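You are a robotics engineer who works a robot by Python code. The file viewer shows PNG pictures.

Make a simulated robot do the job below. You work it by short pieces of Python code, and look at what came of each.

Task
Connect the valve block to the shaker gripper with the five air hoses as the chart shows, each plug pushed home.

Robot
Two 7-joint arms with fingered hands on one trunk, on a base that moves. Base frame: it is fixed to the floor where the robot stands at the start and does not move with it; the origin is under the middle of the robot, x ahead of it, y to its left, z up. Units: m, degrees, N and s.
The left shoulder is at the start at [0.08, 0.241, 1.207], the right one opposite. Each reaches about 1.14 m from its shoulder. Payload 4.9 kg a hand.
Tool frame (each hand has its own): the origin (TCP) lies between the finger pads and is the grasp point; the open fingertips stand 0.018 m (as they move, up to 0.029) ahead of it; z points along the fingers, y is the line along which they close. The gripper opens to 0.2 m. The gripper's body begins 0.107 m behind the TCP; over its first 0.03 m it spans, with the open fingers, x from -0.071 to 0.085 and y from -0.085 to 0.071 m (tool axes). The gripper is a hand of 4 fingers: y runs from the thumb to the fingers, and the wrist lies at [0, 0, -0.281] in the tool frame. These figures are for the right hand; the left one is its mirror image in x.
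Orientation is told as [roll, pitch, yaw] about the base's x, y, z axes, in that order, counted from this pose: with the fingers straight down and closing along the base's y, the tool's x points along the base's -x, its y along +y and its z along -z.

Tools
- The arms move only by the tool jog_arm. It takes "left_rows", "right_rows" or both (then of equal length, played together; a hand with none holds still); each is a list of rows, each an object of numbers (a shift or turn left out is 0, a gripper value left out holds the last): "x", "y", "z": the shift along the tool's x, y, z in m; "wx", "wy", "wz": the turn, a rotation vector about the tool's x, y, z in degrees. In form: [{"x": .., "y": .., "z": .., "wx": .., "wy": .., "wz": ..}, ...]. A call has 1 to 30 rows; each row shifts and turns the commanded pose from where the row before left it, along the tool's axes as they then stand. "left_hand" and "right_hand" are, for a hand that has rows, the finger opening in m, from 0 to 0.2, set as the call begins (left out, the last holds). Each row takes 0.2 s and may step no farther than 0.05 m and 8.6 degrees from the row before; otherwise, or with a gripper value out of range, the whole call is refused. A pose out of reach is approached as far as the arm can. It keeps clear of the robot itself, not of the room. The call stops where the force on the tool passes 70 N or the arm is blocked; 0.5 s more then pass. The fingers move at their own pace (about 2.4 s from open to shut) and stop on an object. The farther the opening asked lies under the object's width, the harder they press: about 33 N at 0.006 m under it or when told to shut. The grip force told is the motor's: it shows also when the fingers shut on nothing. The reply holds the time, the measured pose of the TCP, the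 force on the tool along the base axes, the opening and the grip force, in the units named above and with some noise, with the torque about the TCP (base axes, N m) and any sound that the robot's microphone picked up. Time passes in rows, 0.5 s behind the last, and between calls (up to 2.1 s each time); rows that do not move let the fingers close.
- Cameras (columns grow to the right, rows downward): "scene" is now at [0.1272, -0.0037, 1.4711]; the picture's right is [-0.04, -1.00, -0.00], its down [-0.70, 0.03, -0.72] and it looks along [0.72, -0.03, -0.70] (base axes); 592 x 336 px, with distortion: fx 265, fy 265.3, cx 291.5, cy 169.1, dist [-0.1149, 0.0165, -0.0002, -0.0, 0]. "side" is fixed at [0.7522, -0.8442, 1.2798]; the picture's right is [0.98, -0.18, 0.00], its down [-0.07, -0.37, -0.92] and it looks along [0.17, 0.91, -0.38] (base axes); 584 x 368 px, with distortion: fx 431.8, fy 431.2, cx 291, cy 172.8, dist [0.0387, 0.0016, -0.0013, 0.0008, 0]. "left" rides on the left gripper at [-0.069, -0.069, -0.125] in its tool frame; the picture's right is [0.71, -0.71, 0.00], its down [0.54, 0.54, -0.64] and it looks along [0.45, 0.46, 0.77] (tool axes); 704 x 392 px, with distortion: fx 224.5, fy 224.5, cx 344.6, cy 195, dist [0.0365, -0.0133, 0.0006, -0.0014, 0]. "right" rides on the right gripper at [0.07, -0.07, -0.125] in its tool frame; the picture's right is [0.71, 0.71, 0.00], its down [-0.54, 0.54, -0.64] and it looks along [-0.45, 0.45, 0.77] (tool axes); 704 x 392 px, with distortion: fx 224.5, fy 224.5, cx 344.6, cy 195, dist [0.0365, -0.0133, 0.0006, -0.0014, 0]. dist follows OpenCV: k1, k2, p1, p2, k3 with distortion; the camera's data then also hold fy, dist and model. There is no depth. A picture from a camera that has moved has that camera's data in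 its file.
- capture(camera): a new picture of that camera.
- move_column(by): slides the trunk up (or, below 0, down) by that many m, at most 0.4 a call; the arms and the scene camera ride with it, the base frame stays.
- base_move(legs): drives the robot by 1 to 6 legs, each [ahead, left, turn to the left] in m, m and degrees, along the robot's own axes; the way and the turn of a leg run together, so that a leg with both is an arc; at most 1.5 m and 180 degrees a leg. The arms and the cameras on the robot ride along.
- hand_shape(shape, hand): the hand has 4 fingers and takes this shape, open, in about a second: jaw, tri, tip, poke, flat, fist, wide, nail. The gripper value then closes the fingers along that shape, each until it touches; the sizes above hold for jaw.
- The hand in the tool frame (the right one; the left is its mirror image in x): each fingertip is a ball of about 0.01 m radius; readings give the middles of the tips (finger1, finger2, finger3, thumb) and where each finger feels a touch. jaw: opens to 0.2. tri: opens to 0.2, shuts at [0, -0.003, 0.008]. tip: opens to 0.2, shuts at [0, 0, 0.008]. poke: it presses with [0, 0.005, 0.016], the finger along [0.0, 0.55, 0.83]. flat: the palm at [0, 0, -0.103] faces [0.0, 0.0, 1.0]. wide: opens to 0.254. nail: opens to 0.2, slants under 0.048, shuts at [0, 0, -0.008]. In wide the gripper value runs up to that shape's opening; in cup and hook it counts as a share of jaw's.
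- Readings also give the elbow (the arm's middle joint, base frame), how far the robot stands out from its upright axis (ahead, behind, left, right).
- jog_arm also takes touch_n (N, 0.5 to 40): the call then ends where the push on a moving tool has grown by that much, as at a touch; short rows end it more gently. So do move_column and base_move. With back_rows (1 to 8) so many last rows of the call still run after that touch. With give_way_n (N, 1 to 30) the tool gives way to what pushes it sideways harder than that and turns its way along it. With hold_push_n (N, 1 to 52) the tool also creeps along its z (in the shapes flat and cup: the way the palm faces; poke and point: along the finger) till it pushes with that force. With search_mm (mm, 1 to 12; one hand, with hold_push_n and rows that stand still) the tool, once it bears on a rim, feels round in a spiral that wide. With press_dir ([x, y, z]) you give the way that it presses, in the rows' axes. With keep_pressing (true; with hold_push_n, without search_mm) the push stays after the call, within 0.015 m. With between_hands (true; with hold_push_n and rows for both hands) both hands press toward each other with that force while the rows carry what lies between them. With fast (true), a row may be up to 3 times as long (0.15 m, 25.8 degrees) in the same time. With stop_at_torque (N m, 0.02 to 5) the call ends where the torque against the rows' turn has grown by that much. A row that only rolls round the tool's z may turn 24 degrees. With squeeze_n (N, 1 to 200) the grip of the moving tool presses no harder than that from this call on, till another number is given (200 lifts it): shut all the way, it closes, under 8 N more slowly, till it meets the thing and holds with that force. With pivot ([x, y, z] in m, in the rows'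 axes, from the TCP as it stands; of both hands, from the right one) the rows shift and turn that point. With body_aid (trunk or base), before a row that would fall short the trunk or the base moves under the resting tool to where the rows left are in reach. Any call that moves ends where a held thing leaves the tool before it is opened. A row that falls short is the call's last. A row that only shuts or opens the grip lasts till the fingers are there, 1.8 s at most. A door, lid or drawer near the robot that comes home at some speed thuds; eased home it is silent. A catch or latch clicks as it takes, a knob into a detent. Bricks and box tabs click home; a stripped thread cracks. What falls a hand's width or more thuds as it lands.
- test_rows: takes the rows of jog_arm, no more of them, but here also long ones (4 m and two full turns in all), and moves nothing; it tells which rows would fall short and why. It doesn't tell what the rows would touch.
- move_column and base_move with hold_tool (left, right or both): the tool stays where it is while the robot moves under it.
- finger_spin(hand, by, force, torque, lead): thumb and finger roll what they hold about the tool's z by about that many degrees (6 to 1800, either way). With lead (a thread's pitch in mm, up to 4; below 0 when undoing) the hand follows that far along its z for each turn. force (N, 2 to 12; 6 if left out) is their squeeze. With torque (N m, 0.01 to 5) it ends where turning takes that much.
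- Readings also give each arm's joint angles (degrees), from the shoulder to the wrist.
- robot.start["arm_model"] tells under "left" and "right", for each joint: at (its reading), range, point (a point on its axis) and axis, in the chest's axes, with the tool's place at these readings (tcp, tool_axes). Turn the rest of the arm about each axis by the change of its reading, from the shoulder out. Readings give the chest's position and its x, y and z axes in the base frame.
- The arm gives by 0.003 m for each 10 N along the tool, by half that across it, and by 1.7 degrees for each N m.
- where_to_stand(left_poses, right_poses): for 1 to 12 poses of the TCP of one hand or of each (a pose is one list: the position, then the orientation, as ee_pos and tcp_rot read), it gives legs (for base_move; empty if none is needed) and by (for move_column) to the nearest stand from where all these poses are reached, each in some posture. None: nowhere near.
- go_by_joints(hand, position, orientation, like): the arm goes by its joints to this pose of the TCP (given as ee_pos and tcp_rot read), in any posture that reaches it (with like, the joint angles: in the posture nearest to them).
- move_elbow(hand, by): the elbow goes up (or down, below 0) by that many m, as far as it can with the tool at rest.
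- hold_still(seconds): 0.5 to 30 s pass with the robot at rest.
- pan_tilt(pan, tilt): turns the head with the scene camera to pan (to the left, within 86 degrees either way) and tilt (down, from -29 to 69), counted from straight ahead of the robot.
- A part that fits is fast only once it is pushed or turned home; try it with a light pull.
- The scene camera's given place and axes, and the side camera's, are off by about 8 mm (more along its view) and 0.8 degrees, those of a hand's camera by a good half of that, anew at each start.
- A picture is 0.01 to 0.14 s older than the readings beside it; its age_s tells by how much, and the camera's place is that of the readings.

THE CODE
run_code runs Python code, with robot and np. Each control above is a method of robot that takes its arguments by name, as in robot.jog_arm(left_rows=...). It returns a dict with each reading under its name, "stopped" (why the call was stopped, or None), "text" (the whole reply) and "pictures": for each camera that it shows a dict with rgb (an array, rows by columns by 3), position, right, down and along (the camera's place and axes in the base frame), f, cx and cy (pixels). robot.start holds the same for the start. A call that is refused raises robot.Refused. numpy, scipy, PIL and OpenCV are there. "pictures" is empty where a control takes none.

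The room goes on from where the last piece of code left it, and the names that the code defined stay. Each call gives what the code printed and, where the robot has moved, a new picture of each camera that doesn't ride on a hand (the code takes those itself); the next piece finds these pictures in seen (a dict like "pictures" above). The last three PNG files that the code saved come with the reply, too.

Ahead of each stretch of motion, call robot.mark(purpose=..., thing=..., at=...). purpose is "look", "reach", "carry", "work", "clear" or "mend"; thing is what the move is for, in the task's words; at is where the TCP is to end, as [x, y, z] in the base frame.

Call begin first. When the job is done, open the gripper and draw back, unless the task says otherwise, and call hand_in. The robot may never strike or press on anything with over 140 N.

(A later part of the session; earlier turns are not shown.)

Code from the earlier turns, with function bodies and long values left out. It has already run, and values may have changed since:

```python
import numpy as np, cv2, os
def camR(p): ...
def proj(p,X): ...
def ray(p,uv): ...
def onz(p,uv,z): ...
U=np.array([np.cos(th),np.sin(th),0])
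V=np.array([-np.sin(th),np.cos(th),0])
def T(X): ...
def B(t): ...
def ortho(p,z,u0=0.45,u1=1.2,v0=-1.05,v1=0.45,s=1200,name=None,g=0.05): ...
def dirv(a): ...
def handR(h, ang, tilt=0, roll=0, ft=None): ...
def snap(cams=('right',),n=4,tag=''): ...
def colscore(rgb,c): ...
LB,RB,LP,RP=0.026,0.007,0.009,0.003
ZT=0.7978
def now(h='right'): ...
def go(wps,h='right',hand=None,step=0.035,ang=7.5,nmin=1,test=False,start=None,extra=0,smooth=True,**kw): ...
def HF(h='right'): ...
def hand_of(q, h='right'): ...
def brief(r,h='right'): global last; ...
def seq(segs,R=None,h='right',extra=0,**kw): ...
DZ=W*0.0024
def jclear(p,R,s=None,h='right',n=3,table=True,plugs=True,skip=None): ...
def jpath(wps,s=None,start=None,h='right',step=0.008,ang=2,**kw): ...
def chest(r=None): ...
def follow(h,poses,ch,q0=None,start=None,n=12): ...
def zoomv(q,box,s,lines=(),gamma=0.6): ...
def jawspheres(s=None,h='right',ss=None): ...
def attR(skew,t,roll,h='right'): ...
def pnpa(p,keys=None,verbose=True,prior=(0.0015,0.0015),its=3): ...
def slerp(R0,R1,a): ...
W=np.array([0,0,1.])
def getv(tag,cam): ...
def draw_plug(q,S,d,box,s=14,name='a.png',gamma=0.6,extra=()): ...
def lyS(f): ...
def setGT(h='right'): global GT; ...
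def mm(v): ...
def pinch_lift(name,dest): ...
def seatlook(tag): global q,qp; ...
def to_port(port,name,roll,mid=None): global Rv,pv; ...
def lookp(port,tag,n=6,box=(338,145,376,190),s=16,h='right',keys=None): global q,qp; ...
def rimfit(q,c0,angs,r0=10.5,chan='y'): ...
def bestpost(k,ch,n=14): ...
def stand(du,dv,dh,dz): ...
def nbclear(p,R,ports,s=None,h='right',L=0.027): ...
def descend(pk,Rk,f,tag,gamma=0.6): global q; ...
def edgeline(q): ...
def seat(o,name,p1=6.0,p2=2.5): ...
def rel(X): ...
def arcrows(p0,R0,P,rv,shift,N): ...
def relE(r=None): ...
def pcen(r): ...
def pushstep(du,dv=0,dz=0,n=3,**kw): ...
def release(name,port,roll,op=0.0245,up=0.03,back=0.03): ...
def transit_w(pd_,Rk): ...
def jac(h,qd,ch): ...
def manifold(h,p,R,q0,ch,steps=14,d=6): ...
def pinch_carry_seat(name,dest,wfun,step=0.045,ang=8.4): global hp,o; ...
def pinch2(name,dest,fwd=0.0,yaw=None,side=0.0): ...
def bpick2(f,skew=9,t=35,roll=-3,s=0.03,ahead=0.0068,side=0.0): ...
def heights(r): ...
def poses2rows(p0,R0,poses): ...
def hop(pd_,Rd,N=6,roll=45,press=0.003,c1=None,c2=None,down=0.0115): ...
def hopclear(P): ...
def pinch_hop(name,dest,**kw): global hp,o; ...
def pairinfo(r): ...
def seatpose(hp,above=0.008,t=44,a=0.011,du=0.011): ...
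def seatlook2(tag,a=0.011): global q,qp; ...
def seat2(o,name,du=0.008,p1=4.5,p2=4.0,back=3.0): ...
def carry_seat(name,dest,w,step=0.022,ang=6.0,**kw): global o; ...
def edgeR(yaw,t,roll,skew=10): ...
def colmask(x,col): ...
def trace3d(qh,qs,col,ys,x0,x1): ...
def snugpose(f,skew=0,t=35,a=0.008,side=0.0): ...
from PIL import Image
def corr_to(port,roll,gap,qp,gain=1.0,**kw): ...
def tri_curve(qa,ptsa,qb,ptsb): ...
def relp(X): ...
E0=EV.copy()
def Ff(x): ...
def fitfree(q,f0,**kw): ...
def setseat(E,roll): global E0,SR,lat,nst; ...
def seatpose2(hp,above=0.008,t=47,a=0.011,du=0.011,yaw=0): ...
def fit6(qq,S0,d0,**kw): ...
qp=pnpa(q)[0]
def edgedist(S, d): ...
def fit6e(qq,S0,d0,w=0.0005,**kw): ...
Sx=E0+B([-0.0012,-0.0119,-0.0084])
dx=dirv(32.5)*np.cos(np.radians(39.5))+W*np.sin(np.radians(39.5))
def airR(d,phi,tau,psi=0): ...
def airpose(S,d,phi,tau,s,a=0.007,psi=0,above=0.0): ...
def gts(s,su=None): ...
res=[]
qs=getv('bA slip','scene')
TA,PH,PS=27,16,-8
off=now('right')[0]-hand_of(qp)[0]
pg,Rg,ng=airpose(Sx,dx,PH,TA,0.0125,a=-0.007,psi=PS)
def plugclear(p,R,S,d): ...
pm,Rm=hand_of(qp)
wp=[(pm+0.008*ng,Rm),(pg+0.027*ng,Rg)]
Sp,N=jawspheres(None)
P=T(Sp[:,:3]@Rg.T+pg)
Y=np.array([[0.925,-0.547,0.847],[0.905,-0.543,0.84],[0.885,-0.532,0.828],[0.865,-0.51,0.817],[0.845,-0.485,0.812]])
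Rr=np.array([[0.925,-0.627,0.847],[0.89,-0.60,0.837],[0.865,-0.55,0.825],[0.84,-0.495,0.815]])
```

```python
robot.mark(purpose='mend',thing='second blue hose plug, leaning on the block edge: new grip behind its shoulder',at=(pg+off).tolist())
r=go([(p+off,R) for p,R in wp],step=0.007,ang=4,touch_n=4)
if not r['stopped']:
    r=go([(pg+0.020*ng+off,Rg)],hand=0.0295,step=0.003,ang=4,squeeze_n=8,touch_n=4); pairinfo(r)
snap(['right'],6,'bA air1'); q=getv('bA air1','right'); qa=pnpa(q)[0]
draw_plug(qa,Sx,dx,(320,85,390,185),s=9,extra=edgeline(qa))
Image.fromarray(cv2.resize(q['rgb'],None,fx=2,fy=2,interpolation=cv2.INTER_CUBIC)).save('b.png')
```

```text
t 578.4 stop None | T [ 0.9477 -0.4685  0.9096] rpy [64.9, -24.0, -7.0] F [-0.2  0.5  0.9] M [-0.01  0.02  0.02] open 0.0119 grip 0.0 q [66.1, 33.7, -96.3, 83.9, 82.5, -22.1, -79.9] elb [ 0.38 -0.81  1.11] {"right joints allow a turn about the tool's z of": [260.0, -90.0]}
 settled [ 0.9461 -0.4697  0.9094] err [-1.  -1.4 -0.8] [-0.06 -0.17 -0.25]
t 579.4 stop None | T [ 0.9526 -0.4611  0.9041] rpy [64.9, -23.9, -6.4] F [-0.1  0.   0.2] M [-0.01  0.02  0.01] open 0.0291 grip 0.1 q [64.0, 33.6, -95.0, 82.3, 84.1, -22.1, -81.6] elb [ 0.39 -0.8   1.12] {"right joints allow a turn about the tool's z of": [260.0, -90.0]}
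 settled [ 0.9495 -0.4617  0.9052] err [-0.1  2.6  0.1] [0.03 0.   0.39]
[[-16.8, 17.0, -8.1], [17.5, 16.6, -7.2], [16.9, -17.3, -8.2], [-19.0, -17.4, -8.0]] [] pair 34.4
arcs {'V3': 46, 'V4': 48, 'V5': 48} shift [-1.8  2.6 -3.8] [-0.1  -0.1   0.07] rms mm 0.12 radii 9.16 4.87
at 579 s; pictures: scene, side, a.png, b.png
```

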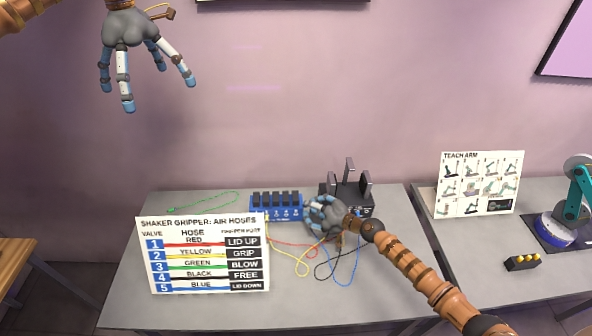

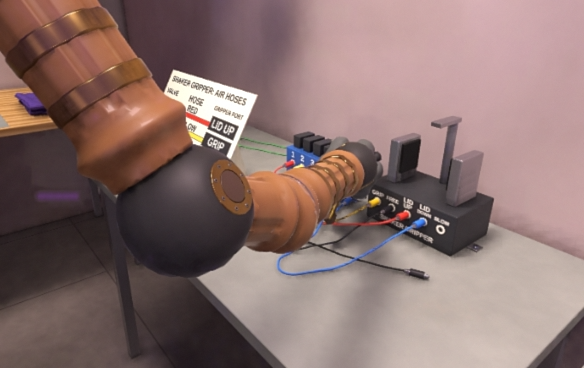

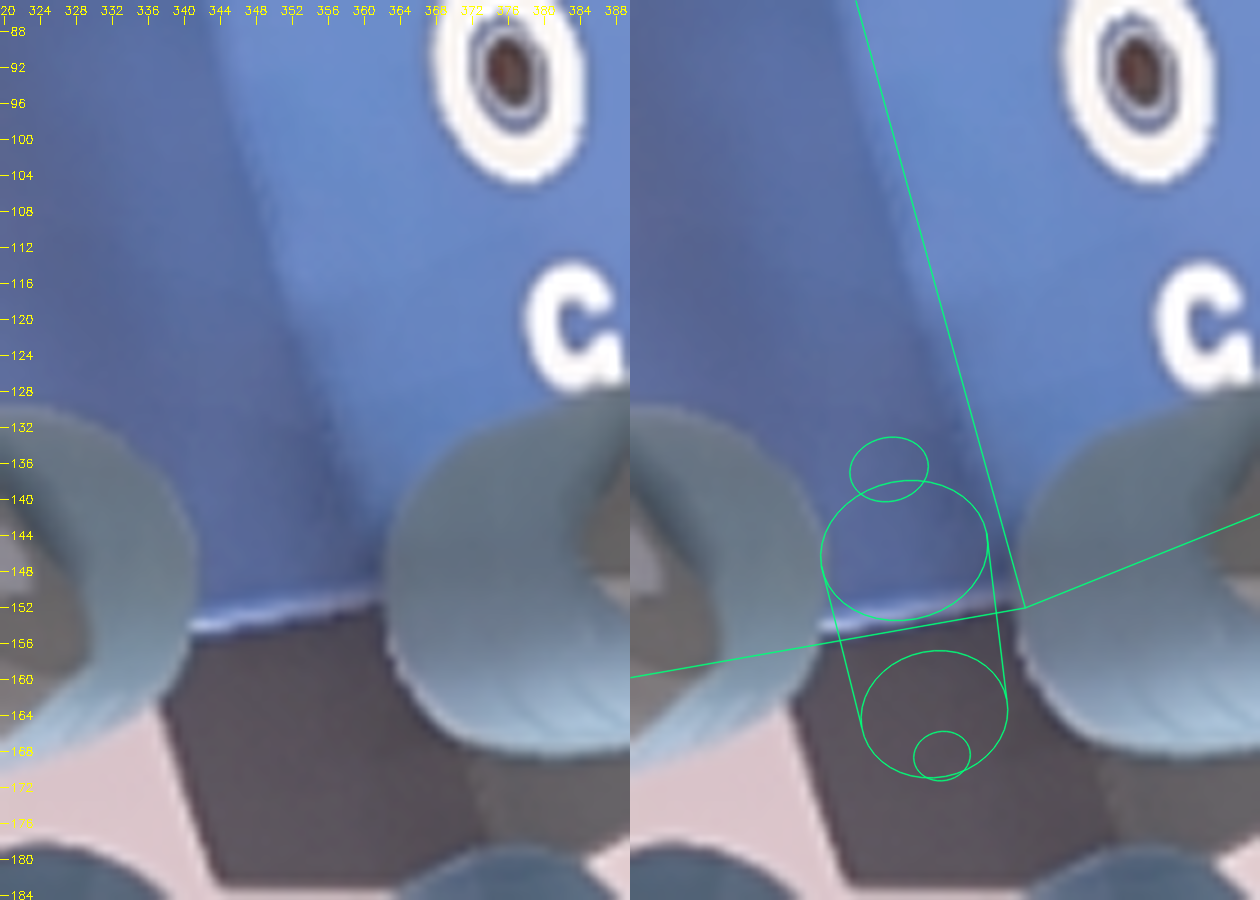

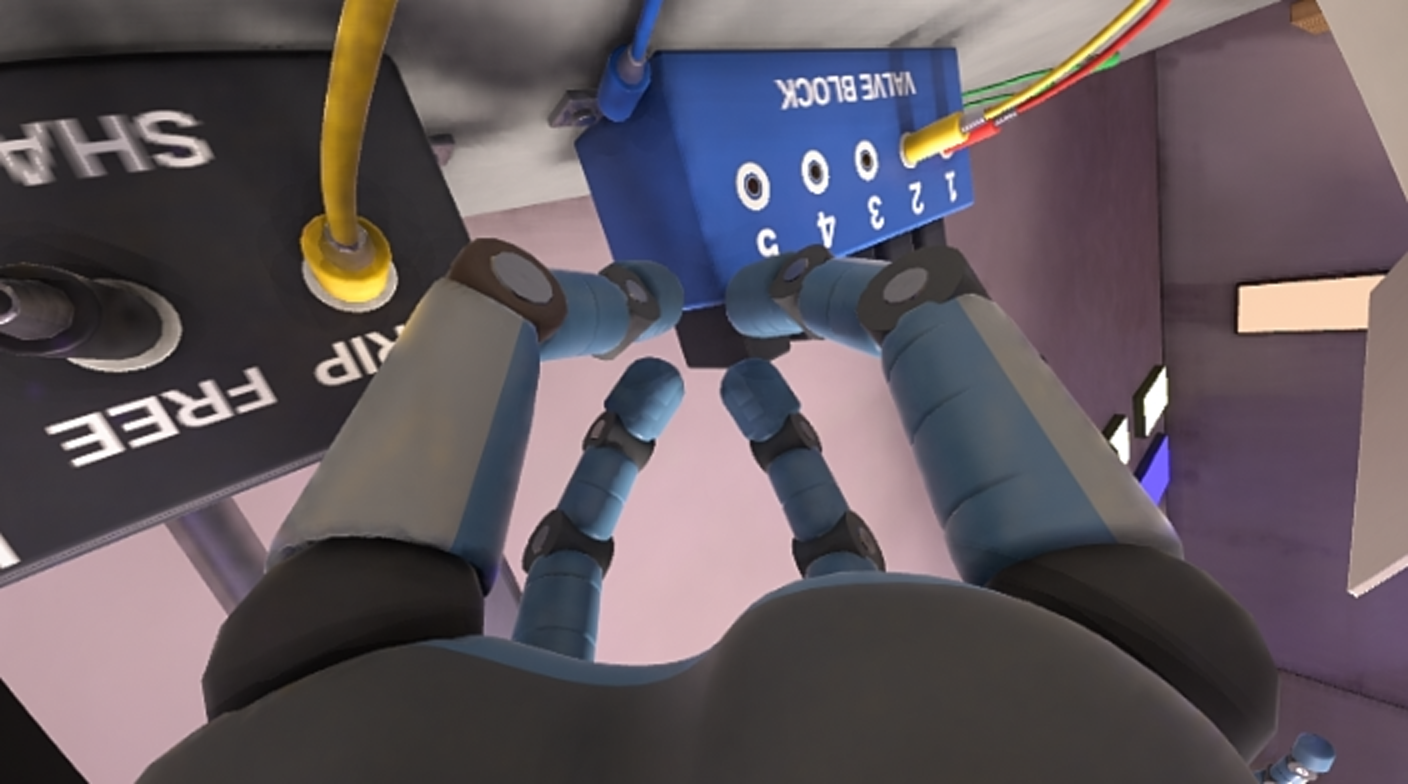

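```python
snap(['right','side','scene'],4,'bA gap'); q=getv('bA gap','right'); qa=pnpa(q)[0]
Image.fromarray(zoomv(q,(270,0,350,75),12)).save('a.png')
Image.fromarray(zoomv(getv('bA gap','scene'),(270,190,390,300),10)).save('b.png')
for px in [(315,33),(307,51),(319,24),(323,10),(327,0)]: print(px,np.round(T(onz(qa,px,ZT+RB)),4),np.round(T(onz(qa,px,ZT+0.003)),4))
def tri_curve(qa,ptsa,qb,ptsb,rng=(0.04,1.6)):
    Pb=np.array(ptsb,float); t=np.linspace(0,len(Pb)-1,300); Cb=np.c_[np.interp(t,np.arange(len(Pb)),Pb[:,0]),np.interp(t,np.arange(len(Pb)),Pb[:,1])]
    out=[]
    for px in ptsa:
        zs=np.linspace(ZT-0.01,ZT+0.12,400); X=np.array([onz(qa,px,z) for z in zs[[0,-1]]]).reshape(2,3); X=X[0]+np.linspace(0,1,600)[:,None]*(X[1]-X[0])
        uv=np.array(proj(qb,X)).reshape(-1,2); D=np.nan_to_num(np.linalg.norm(uv[:,None]-Cb[None],axis=2).min(1),nan=1e9); i=D.argmin(); out.append(np.r_[T(X[i]),D[i]])
    return np.array(out)
```

```text
arcs {'V3': 46, 'V4': 47, 'V5': 48} shift [-1.8  2.6 -3.8] [-0.1  -0.09  0.07] rms mm 0.12 radii 9.16 4.87
(315, 33) [ 0.9596 -0.4512  0.8048] [ 0.968  -0.4449  0.8008]
(307, 51) [ 0.9844 -0.4445  0.8048] [ 0.9943 -0.4378  0.8008]
(319, 24) [ 0.9496 -0.4538  0.8048] [ 0.9574 -0.4477  0.8008]
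(323, 10) [ 0.9366 -0.4587  0.8048] [ 0.9435 -0.4529  0.8008]
(327, 0) [ 0.9286 -0.461   0.8048] [ 0.9351 -0.4554  0.8008]
at 579 s; pictures: a.png, b.png
```

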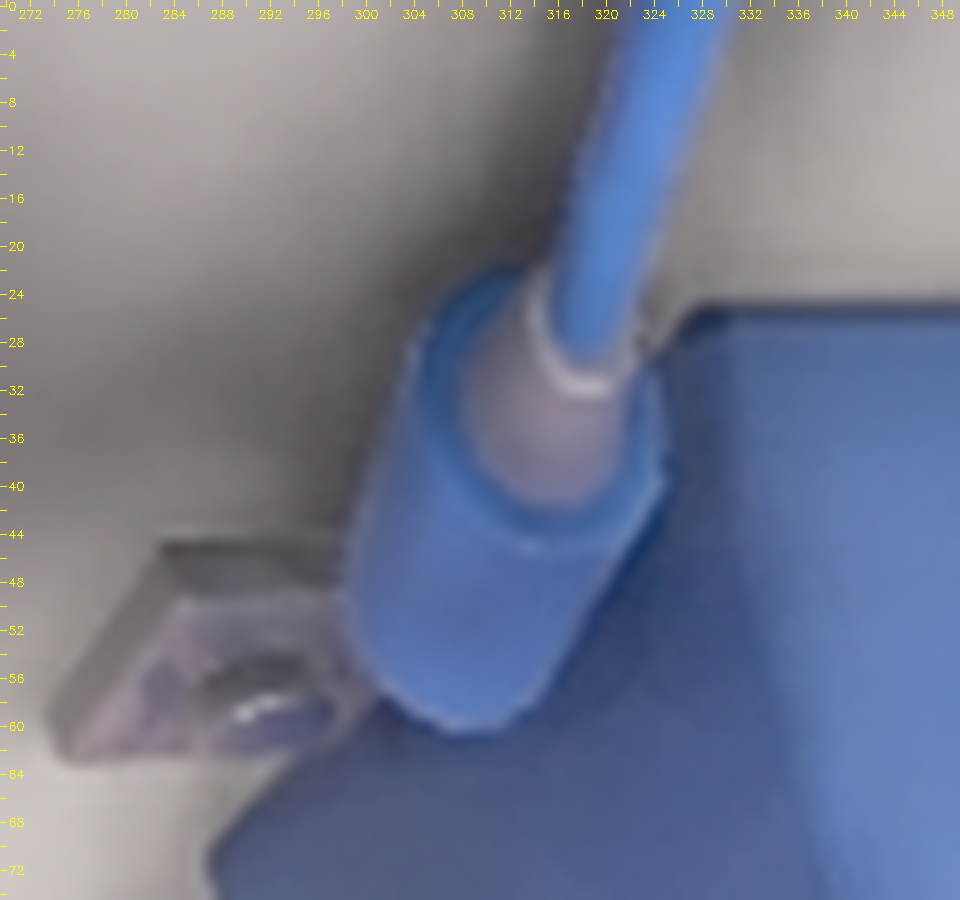

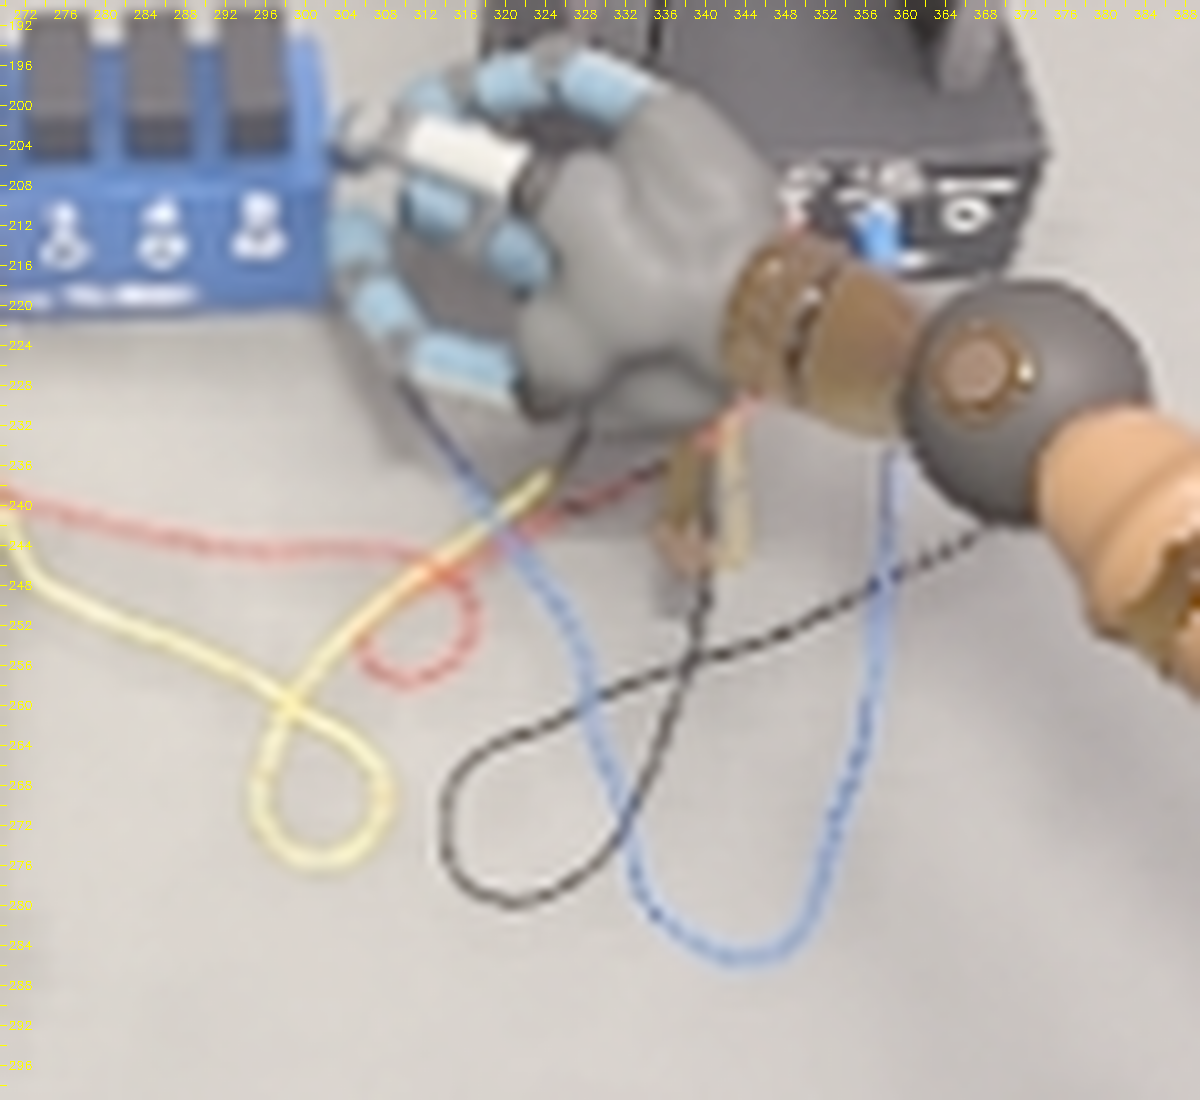

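```python
GT=gts(17)
Rh=handR('right',22,8); ph=B([0.890,-0.472,0.8105+0.0078])
p1,R1=now('right')
w=[(B([0.925,-0.470,0.900]),slerp(R1,Rh,0.3)),(B([0.897,-0.472,0.868]),slerp(R1,Rh,0.8)),(ph+0.024*W,Rh)]
print(jpath(w,None),jclear(ph,Rh,None,n=4)); go(w,test=True)
for o_ in follow('right',w,chest(last)): print(o_)
```

```text
[(16.1, 'plugG1', 'LR0', 0.03), (18.1, 'base', 'UR0', 1.0), (20.2, 'valve', 'LL2', 0.03), (21.5, 'table', 'LL2', 1.0), (24.5, 'sol5', 'UL2', 0.03)] [(-2.5, 'table', 'LL2'), (17.9, 'base', 'UR0'), (34.2, 'plugG1', 'UR1'), (43.5, 'valve', 'UL0')]
9 every row is in reach
right fingertips at the last pose, as now bent (base frame): [[0.986, 0.008, 0.832], [1.008, 0.034, 0.836], [1.034, 0.012, 0.836], [1.013, -0.015, 0.832]]
(np.float64(0.0), 43, [63, 36, -94, 91, 49, -41, -45], [(207, 'jawL', 'fore'), (210, 'lid', 'fore')], array([ 0.4 , -0.81,  1.13]))
(np.float64(0.0), 45, [45, 44, -89, 87, 42, -70, -25], [(183, 'jawL', 'fore'), (191, 'chart', 'fore')], array([ 0.5 , -0.78,  1.17]))
(np.float64(0.1), 38, [35, 47, -87, 79, 44, -77, -22], [(152, 'chart', 'fore'), (157, 'jawL', 'fore')], array([ 0.54, -0.75,  1.19]))
at 579 s; pictures: scene, side
```

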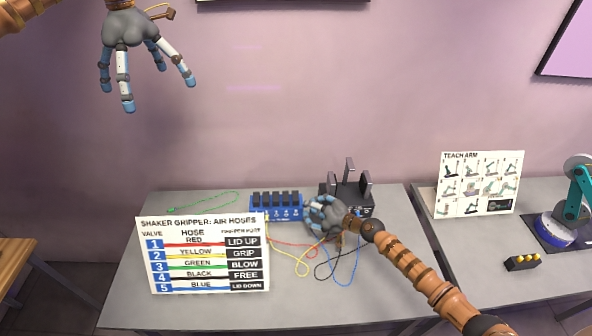

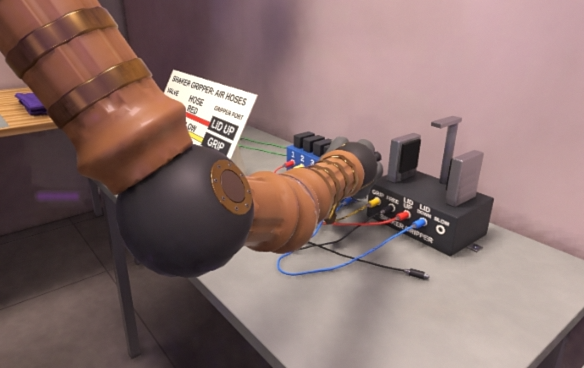

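```python
robot.mark(purpose='mend',thing='blue hose, to draw its plug out from between the blocks',at=ph.tolist())
r=go(w,step=0.02,ang=7.5,hand=0.026)
snap(['right','side','scene'],4,'bH over'); q=getv('bH over','right'); qa=pnpa(q)[0]
Image.fromarray(zoomv(q,(270,40,440,230),6)).save('a.png')
Image.fromarray(zoomv(getv('bH over','side'),(270,170,390,260),10)).save('b.png')
Image.fromarray(cv2.resize(q['rgb'],None,fx=2,fy=2,interpolation=cv2.INTER_CUBIC)).save('c.png')
```

```text
t 581.6 stop None | T [ 0.8917 -0.4728  0.8399] rpy [5.6, -5.2, 5.3] F [ 0.1 -0.5  0.1] M [-0.01 -0.04 -0.01] open 0.0267 grip 0.1 q [35.5, 48.0, -88.2, 79.0, 45.3, -76.6, -21.3] elb [ 0.54 -0.76  1.19] {"right joints allow a turn about the tool's z of": [220.0, -170.0]}
 settled [ 0.8901 -0.4717  0.8406] err [ 0.1  0.3 -1.7] [0.21 0.33 0.15]
arcs {'V3': 43, 'V5': 43} shift [-2.9  0.6 -3. ] [ 0.02 -0.    0.31] rms mm 0.43 radii 9.22 4.71
at 582 s; pictures: scene, side, a.png, b.png, c.png
```

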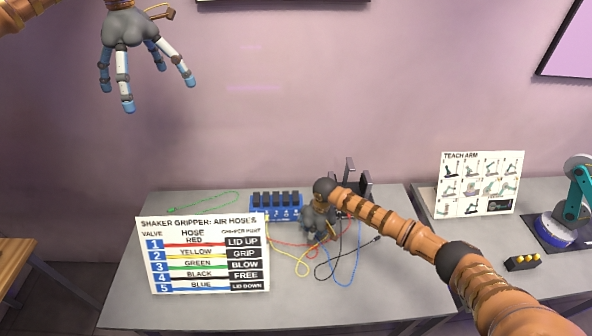

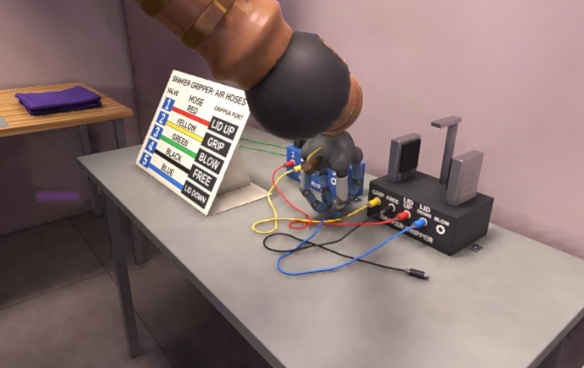

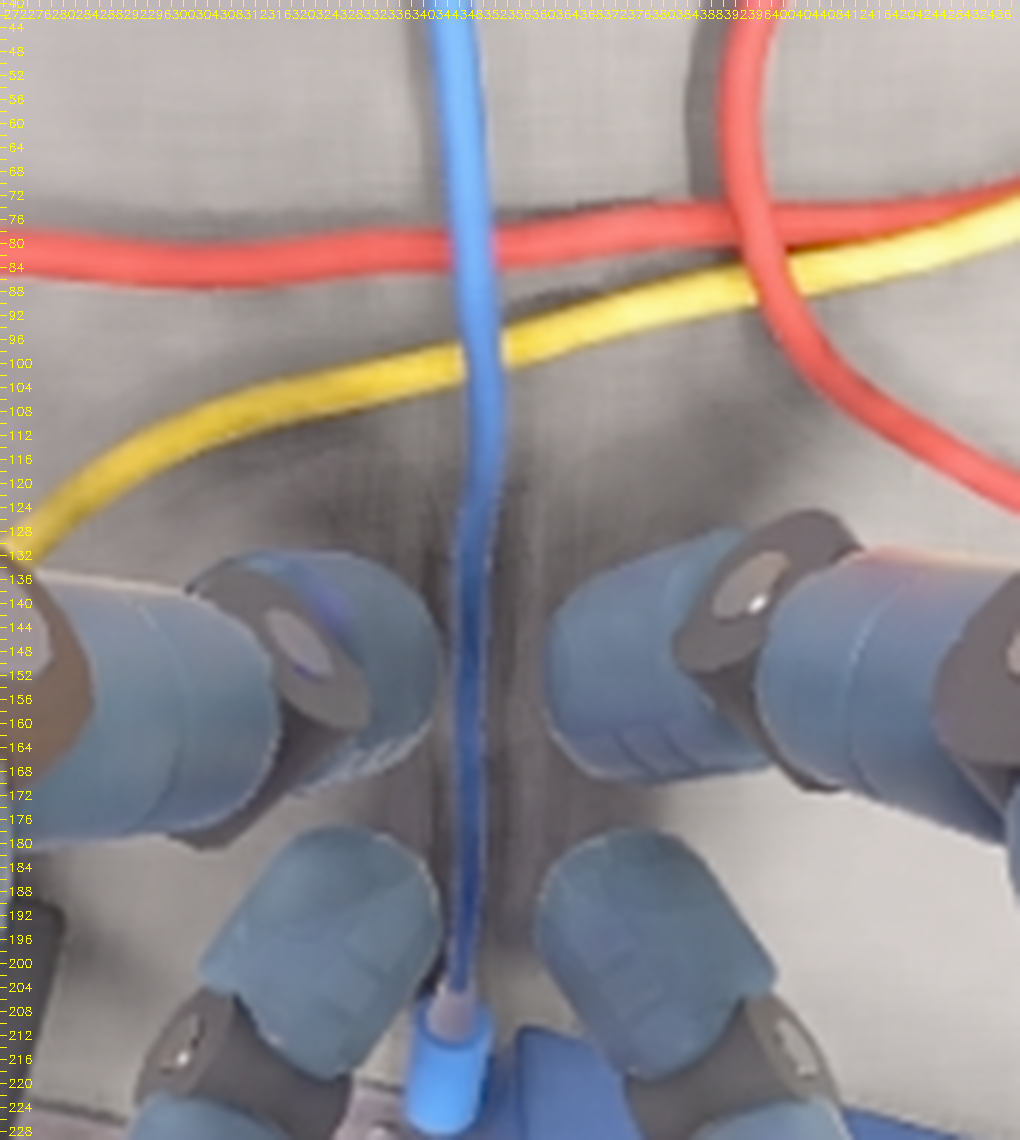

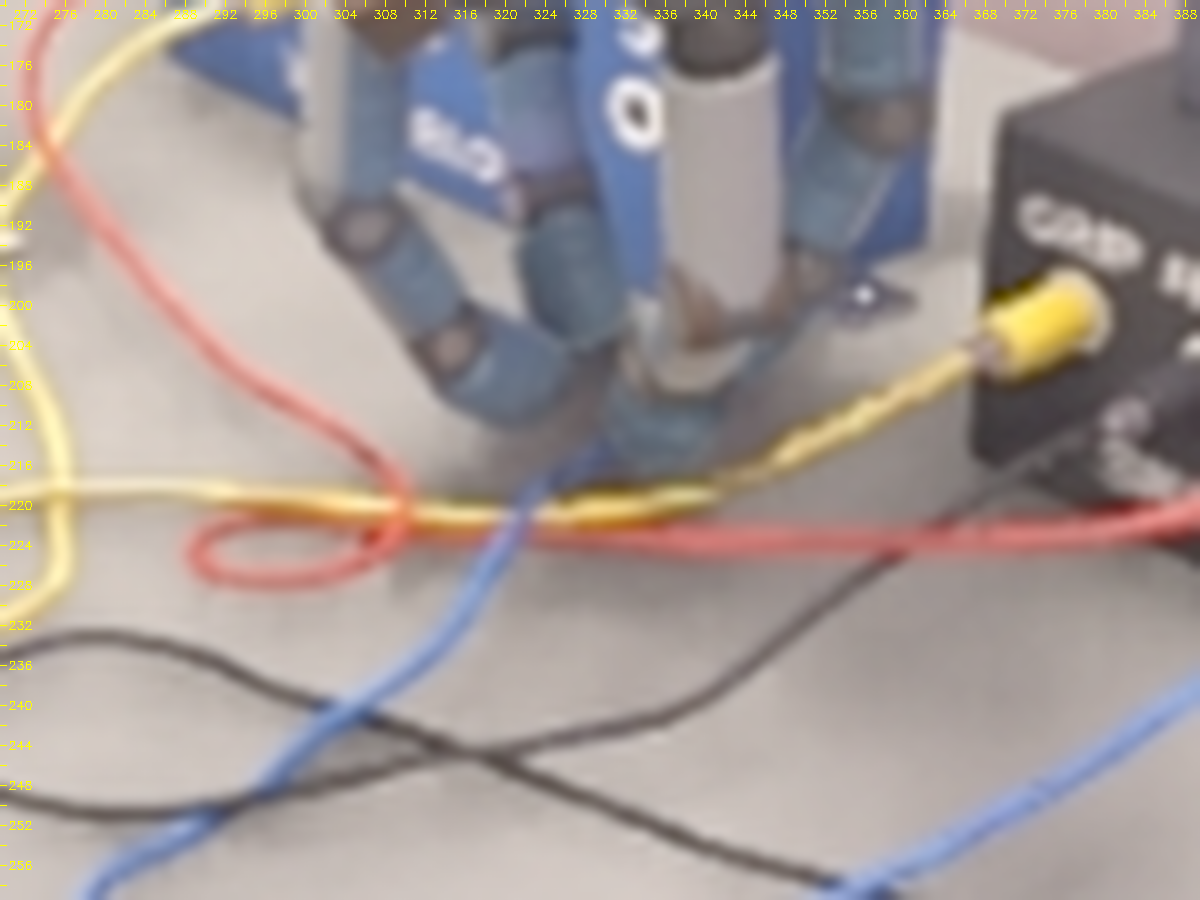

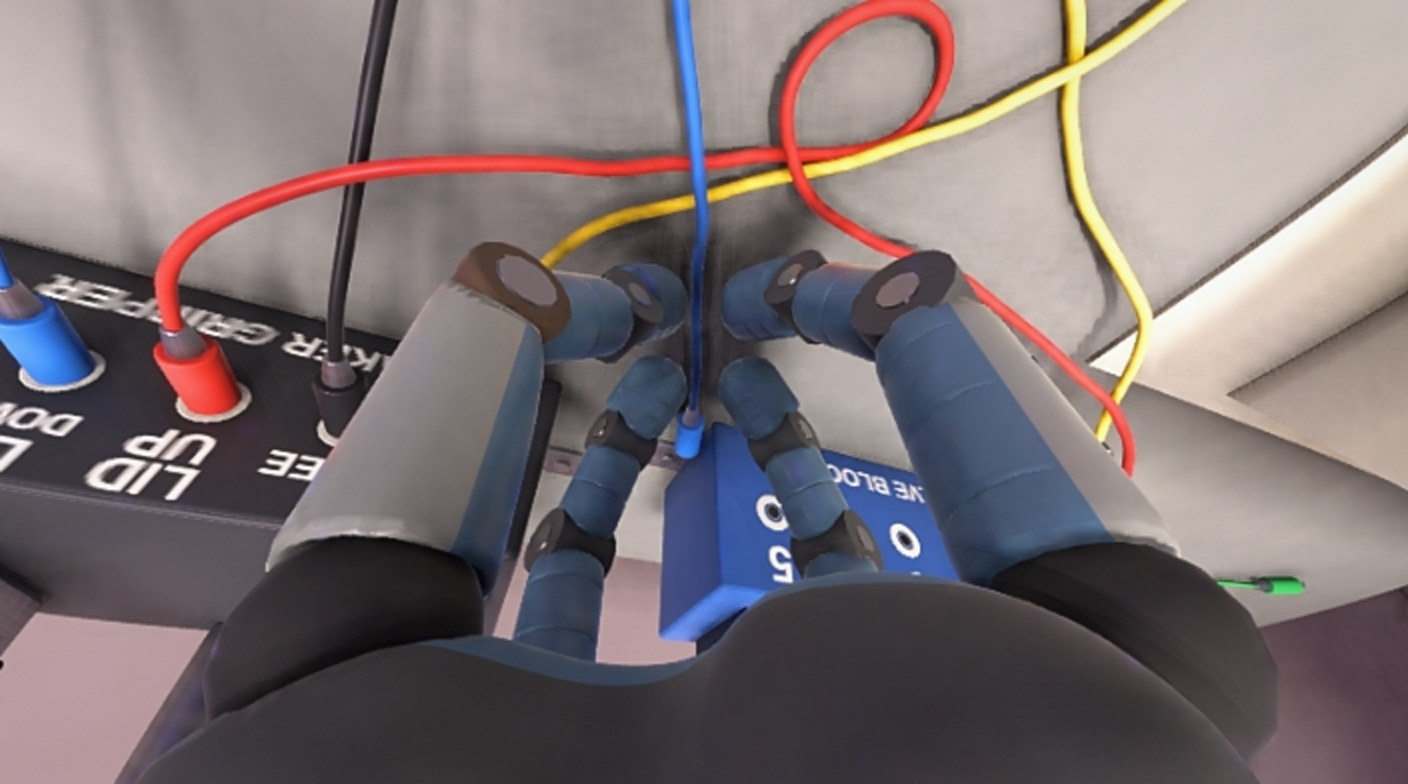

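```python
qd=getv('bH over','side')
def show3(nm,C): print(nm); print(np.round(np.c_[C[:,:2],(C[:,2]-ZT)*1000,C[:,3]],3))
for qq,nm in ((qa,'pnp'),):
    show3('blue',tri_curve(qq,[(341,5),(343,30),(345.5,55),(348,80),(350,99),(350,115),(348,130)],qd,[(304,240.5),(310,236.5),(314.5,233),(318.2,227),(321,221.3),(325,217.3),(329,214.8),(332,212)]))
    show3('yellow',tri_curve(qq,[(280,124),(290,116),(305,108),(330,102),(350,98),(375,91),(410,84)],qd,[(290,218.8),(300,219.6),(310,220.7),(320,221),(330,220.6),(340,218.6),(346,216),(355,211),(365,205.6)]))
    show3('red',tri_curve(qq,[(394,50),(395,75),(400,92),(410,106),(425,115),(440,123)],qd,[(304,226.3),(308,224),(310,220.5),(309,217.5),(305,213.5),(298,209.5),(292,205),(285,197)]))
    show3('red2',tri_curve(qq,[(200,83),(250,81),(300,84),(340,81),(375,78)],qd,[(312,223),(320,223),(330,223.3),(340,223.6),(350,223.6),(360,223.3),(375,223)]))
```

```text
blue
[[ 0.809 -0.515 12.137  0.046]
 [ 0.818 -0.511 13.656  0.043]
 [ 0.827 -0.506 15.392  0.013]
 [ 0.837 -0.5   17.78   0.038]
 [ 0.848 -0.494 16.043  0.026]
 [ 0.857 -0.49  16.043  0.046]
 [ 0.868 -0.487 15.392  0.015]]
yellow
[[ 0.873 -0.53  28.631  0.04 ]
 [ 0.868 -0.526 25.376  0.126]
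 [ 0.861 -0.519 22.337  0.049]
 [ 0.854 -0.505 16.043  0.114]
 [ 0.849 -0.494 12.571  0.069]
 [ 0.84  -0.48   9.75   0.067]
 [ 0.829 -0.461  6.711  0.117]]
red
[[ 0.816 -0.481 10.184  0.032]
 [ 0.825 -0.476 17.563  0.023]
 [ 0.837 -0.461 -0.885  0.004]
 [ 0.839 -0.454 10.184  0.006]
 [ 0.84  -0.443 12.788  0.055]
 [ 0.841 -0.429 11.92   0.079]]
red2
[[ 0.861 -0.571 35.576  0.045]
 [ 0.854 -0.549 28.414  0.019]
 [ 0.849 -0.525 19.733  0.037]
 [ 0.841 -0.503 13.873  0.017]
 [ 0.833 -0.483  8.013  0.04 ]]
at 582 s; pictures: none, as the robot has not moved
```

```python
l22=dirv(112)
r=seq([((-1.5,-3.6,-10),2,tuple(4*T(l22))),((0,0,-18),5)],touch_n=2.5); pairinfo(r)
snap(['right'],1,'bH d')
r=seq([((0,0,0.7),1),((0,0,0),3)],right_hand=0.006,squeeze_n=10); pairinfo(r)
snap(['right'],2,'bH p')
Image.fromarray(np.hstack([zoomv(getv(t_,'right'),(315,90,390,235),7) for t_ in ('bH d','bH p')])).save('a.png')
```

```text
t 583.5 T [ 0.8898 -0.4772  0.8214] [2.6, -2.8, 5.4] F [-0.3 -0.6  0.5] M [ 0.01 -0.03  0.01] open 0.0267 grip 0.0 stop stopped in row 7 (right hand): the force on the tool changed by as much as was asked; the commanded pose now lies on the row's line, as far along as the tool got heard None
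   touch [] tips [[23.0, 0.2, 8.0], [0.5, 22.6, 8.2], [-22.5, -0.4, 7.3], [0.1, -23.1, 7.3]]
[[-16.1, 16.4, -8.0], [15.6, 16.3, -8.2], [15.6, -16.2, -7.3], [-16.4, -16.3, -7.3]] [] pair 32.7
t 584.8 T [ 0.8897 -0.4772  0.8213] [2.6, -2.8, 5.4] F [-0.1  0.   0.1] M [-0.01 -0.03  0.02] open 0.0125 grip 10.3 stop None heard None
   touch [] tips [[11.4, 0.3, 6.3], [-0.7, 13.5, 5.2], [-14.5, 0.2, 7.3], [0.1, -12.3, 5.7]]
[[-7.8, 8.3, -6.3], [10.0, 9.1, -5.2], [10.4, -10.1, -7.3], [-8.8, -8.6, -5.7]] [] pair 16.9
at 585 s; pictures: scene, side, a.png
```

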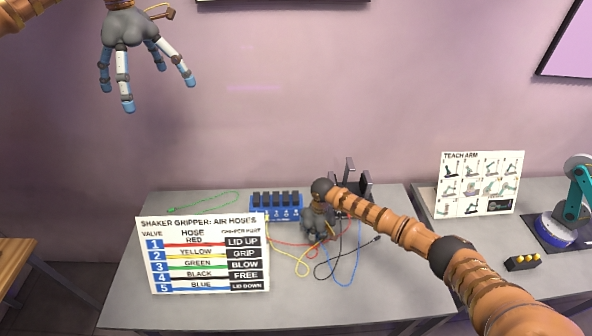

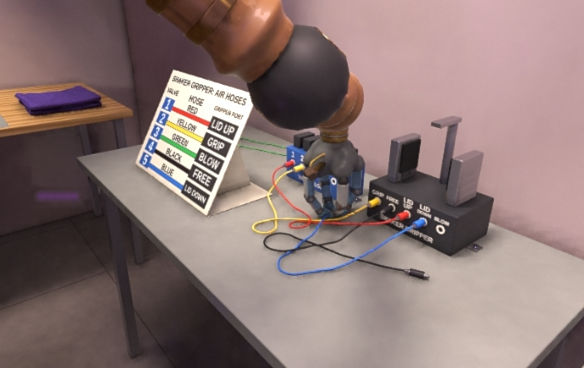

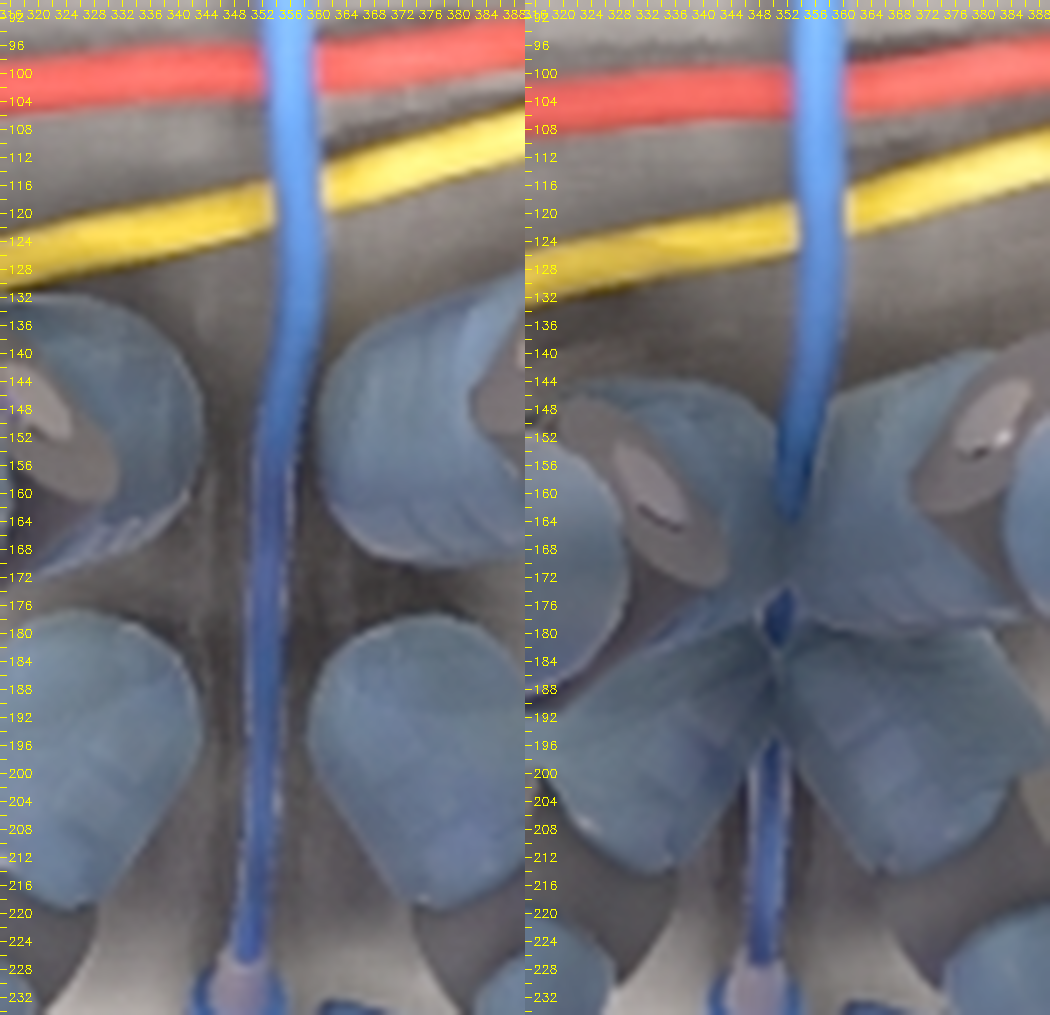

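```python
qA=getv('bH over','right'); qB=getv('bH d','right'); qC=getv('bA sad4','right')
# tie the two views together on the plug's shoulder, which lies on the table
for nm,qq,px in (('over',qA,(345.3,209.5)),('d',qB,(349,232.5))): print(nm,np.round(T(onz(qq,px,ZT+RB)),4))
def tri2(q1,p1,q2,p2):
    d1,d2=np.ravel(ray(q1,p1)),np.ravel(ray(q2,p2)); o1,o2=np.array(q1['position']),np.array(q2['position'])
    t=np.linalg.lstsq(np.c_[d1,-d2],o2-o1,rcond=None)[0]; X=(o1+t[0]*d1+o2+t[1]*d2)/2; return np.round(np.r_[T(X)[:2],(X[2]-ZT)*1000,np.linalg.norm(o1+t[0]*d1-o2-t[1]*d2)*1000],3)
print('shoulder',tri2(qA,(345.3,209.5),qB,(349,232.5)))
print('x yellow',tri2(qA,(349.7,98.3),qB,(356.8,117.7)),'x red',tri2(qA,(348,81),qB,(355.5,99.5)))
# widths of the hose as a depth cue
def width(qq,y,x0,x1):
    s=colscore(qq['rgb'],'b')[y-1:y+2,x0:x1].mean(0); bg=np.median(np.r_[s[:3],s[-3:]]); pk=np.sort(s)[-3:].mean(); return np.clip((s-bg)/(pk-bg),0,1).sum()
for y in (10,30,50,70,90,110,125,140):
    x=int(np.argmax(colscore(qB['rgb'],'b')[y,335:370]))+335
    d=np.ravel(ray(qB,(x,y))); print(y,x,'w %.2f'%width(qB,y,x-9,x+10),[ (z,round(qB['f']*0.005/((onz(qB,(x,y),ZT+z/1000)-qB['position'])@camR(qB)[:,2]),2)) for z in (2.5,12)],np.round(T(onz(qB,(x,y),ZT+0.008))[:2],3))
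Image.fromarray(cv2.resize(getv('bH p','right')['rgb'],None,fx=2,fy=2,interpolation=cv2.INTER_CUBIC)).save('c.png')
```

```text
over [ 0.9594 -0.4478  0.8048]
d [ 0.9613 -0.4499  0.8048]
shoulder [ 0.971 -0.444 -1.772  2.676]
x yellow [  0.877  -0.477 -60.197   0.138] x red [  0.86   -0.486 -51.245   1.047]
10 346 w 9.67 [(2.5, np.float64(10.17)), (12, np.float64(10.9))] [ 0.805 -0.518]
30 347 w 9.47 [(2.5, np.float64(9.7)), (12, np.float64(10.4))] [ 0.811 -0.515]
50 350 w 9.03 [(2.5, np.float64(9.23)), (12, np.float64(9.9))] [ 0.818 -0.51 ]
70 352 w 8.86 [(2.5, np.float64(8.76)), (12, np.float64(9.39))] [ 0.826 -0.505]
90 354 w 8.60 [(2.5, np.float64(8.29)), (12, np.float64(8.88))] [ 0.835 -0.5  ]
110 356 w 9.03 [(2.5, np.float64(7.81)), (12, np.float64(8.37))] [ 0.846 -0.494]
125 358 w 8.12 [(2.5, np.float64(7.45)), (12, np.float64(7.99))] [ 0.854 -0.489]
140 357 w 7.66 [(2.5, np.float64(7.09)), (12, np.float64(7.6))] [ 0.864 -0.485]
at 585 s; pictures: c.png
```

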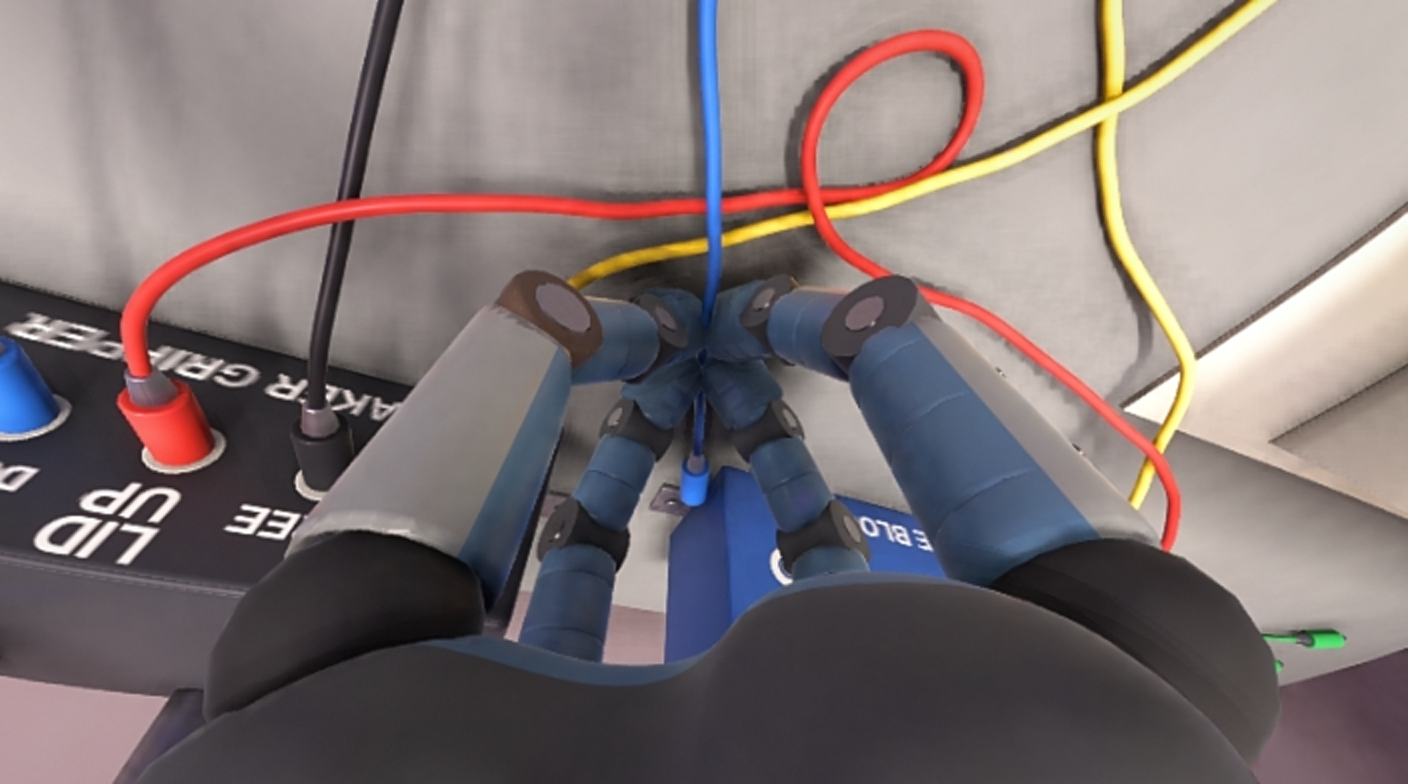

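```python
setGT()
for t in (15,22,28):
    Rh=handR('right',20.5,t); Mt=B([0.914,-0.4663,0.8125]); ph=Mt-Rh@HF('right')@np.array([-0.0083,0,-0.006])
    print(t,np.round(T(ph),4),jclear(ph,Rh,None,n=4))
```

```text
15 [ 0.9201 -0.464   0.8204] [(1.8, 'table', 'LL2'), (13.2, 'base', 'UR0'), (18.4, 'valve', 'UL0'), (34.9, 'sol5', 'UL0')]
22 [ 0.9191 -0.4644  0.8212] [(1.9, 'table', 'LL2'), (11.8, 'base', 'UR0'), (24.0, 'valve', 'UL2'), (37.8, 'plugG1', 'LR1')]
28 [ 0.9182 -0.4647  0.8217] [(2.0, 'table', 'LL2'), (12.3, 'base', 'UR0'), (26.6, 'valve', 'UL1'), (39.6, 'plugG1', 'UR1')]
at 585 s; pictures: none, as the robot has not moved
```

```python
Rh=handR('right',20.5,24); Mt=B([0.914,-0.4663,0.8125]); ph=Mt-Rh@HF('right')@np.array([-0.0083,0,-0.006])
p1,R1=now('right')
r=go([(p1+0.006*W+0.006*dirv(21),slerp(R1,Rh,0.25)),(ph+0.006*W,Rh)],step=0.01,ang=5,touch_n=5)
snap(['right'],2,'bH o2'); q=getv('bH o2','right')
Image.fromarray(zoomv(q,(315,70,390,215),7)).save('a.png'); pairinfo(r)
```

```text
t 587.0 stop None | T [ 0.9203 -0.461   0.8282] rpy [17.6, -16.5, 0.8] F [ 0.1  0.2 -1.1] M [0.01 0.04 0.  ] open 0.0124 grip 10.1 q [42.2, 42.4, -91.4, 83.3, 31.8, -62.1, -17.4] elb [ 0.5  -0.77  1.16] {"right joints allow a turn about the tool's z of": [220.0, -210.0]}
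 settled [ 0.919  -0.4624  0.8287] err [0.1 2.1 1.3] [ 0.33  0.05 -0.41]
[[-7.8, 8.3, -6.3], [8.3, 8.7, -6.2], [10.4, -10.1, -7.3], [-8.8, -8.6, -5.7]] [] pair 16.9
at 587 s; pictures: scene, side, a.png
```

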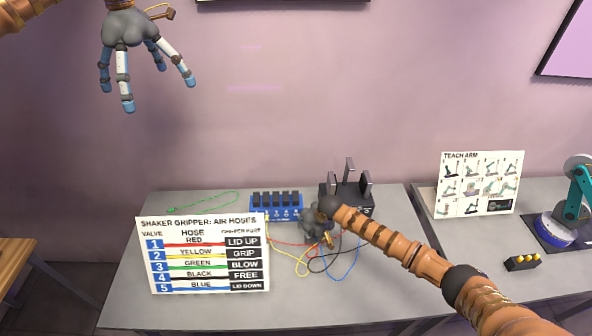

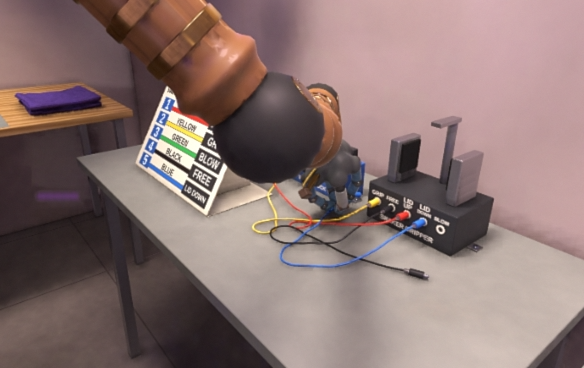

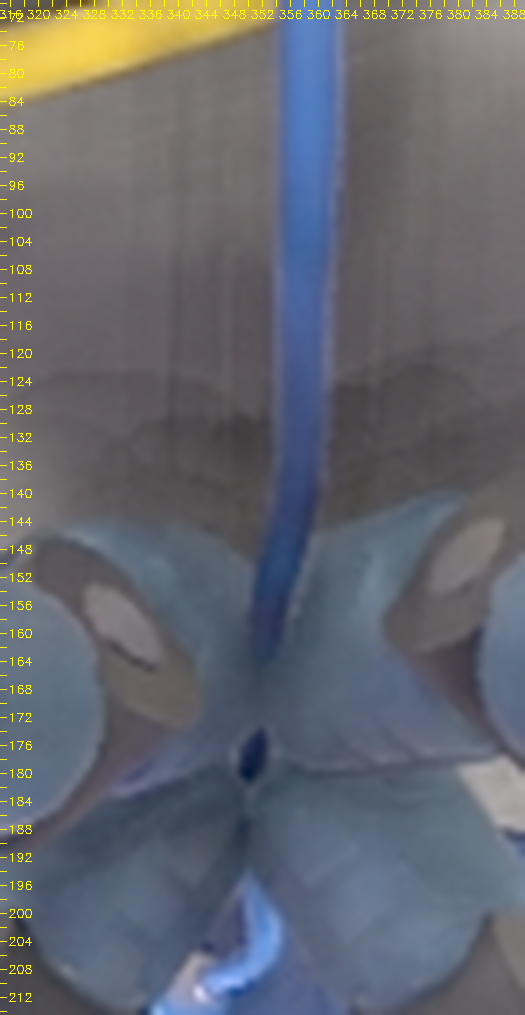

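```python
snap(['right','side','scene'],4,'bH held'); q=getv('bH held','right')
Image.fromarray(cv2.resize(q['rgb'],None,fx=2,fy=2,interpolation=cv2.INTER_CUBIC)).save('c.png')
ortho(getv('bH held','scene'),ZT+0.006,0.62,1.02,-0.78,-0.22,2200,'a.png',g=0.04)
Image.fromarray(zoomv(getv('bH held','side'),(240,170,440,290),6)).save('b.png')
```

```text
at 587 s; pictures: c.png, a.png, b.png
```

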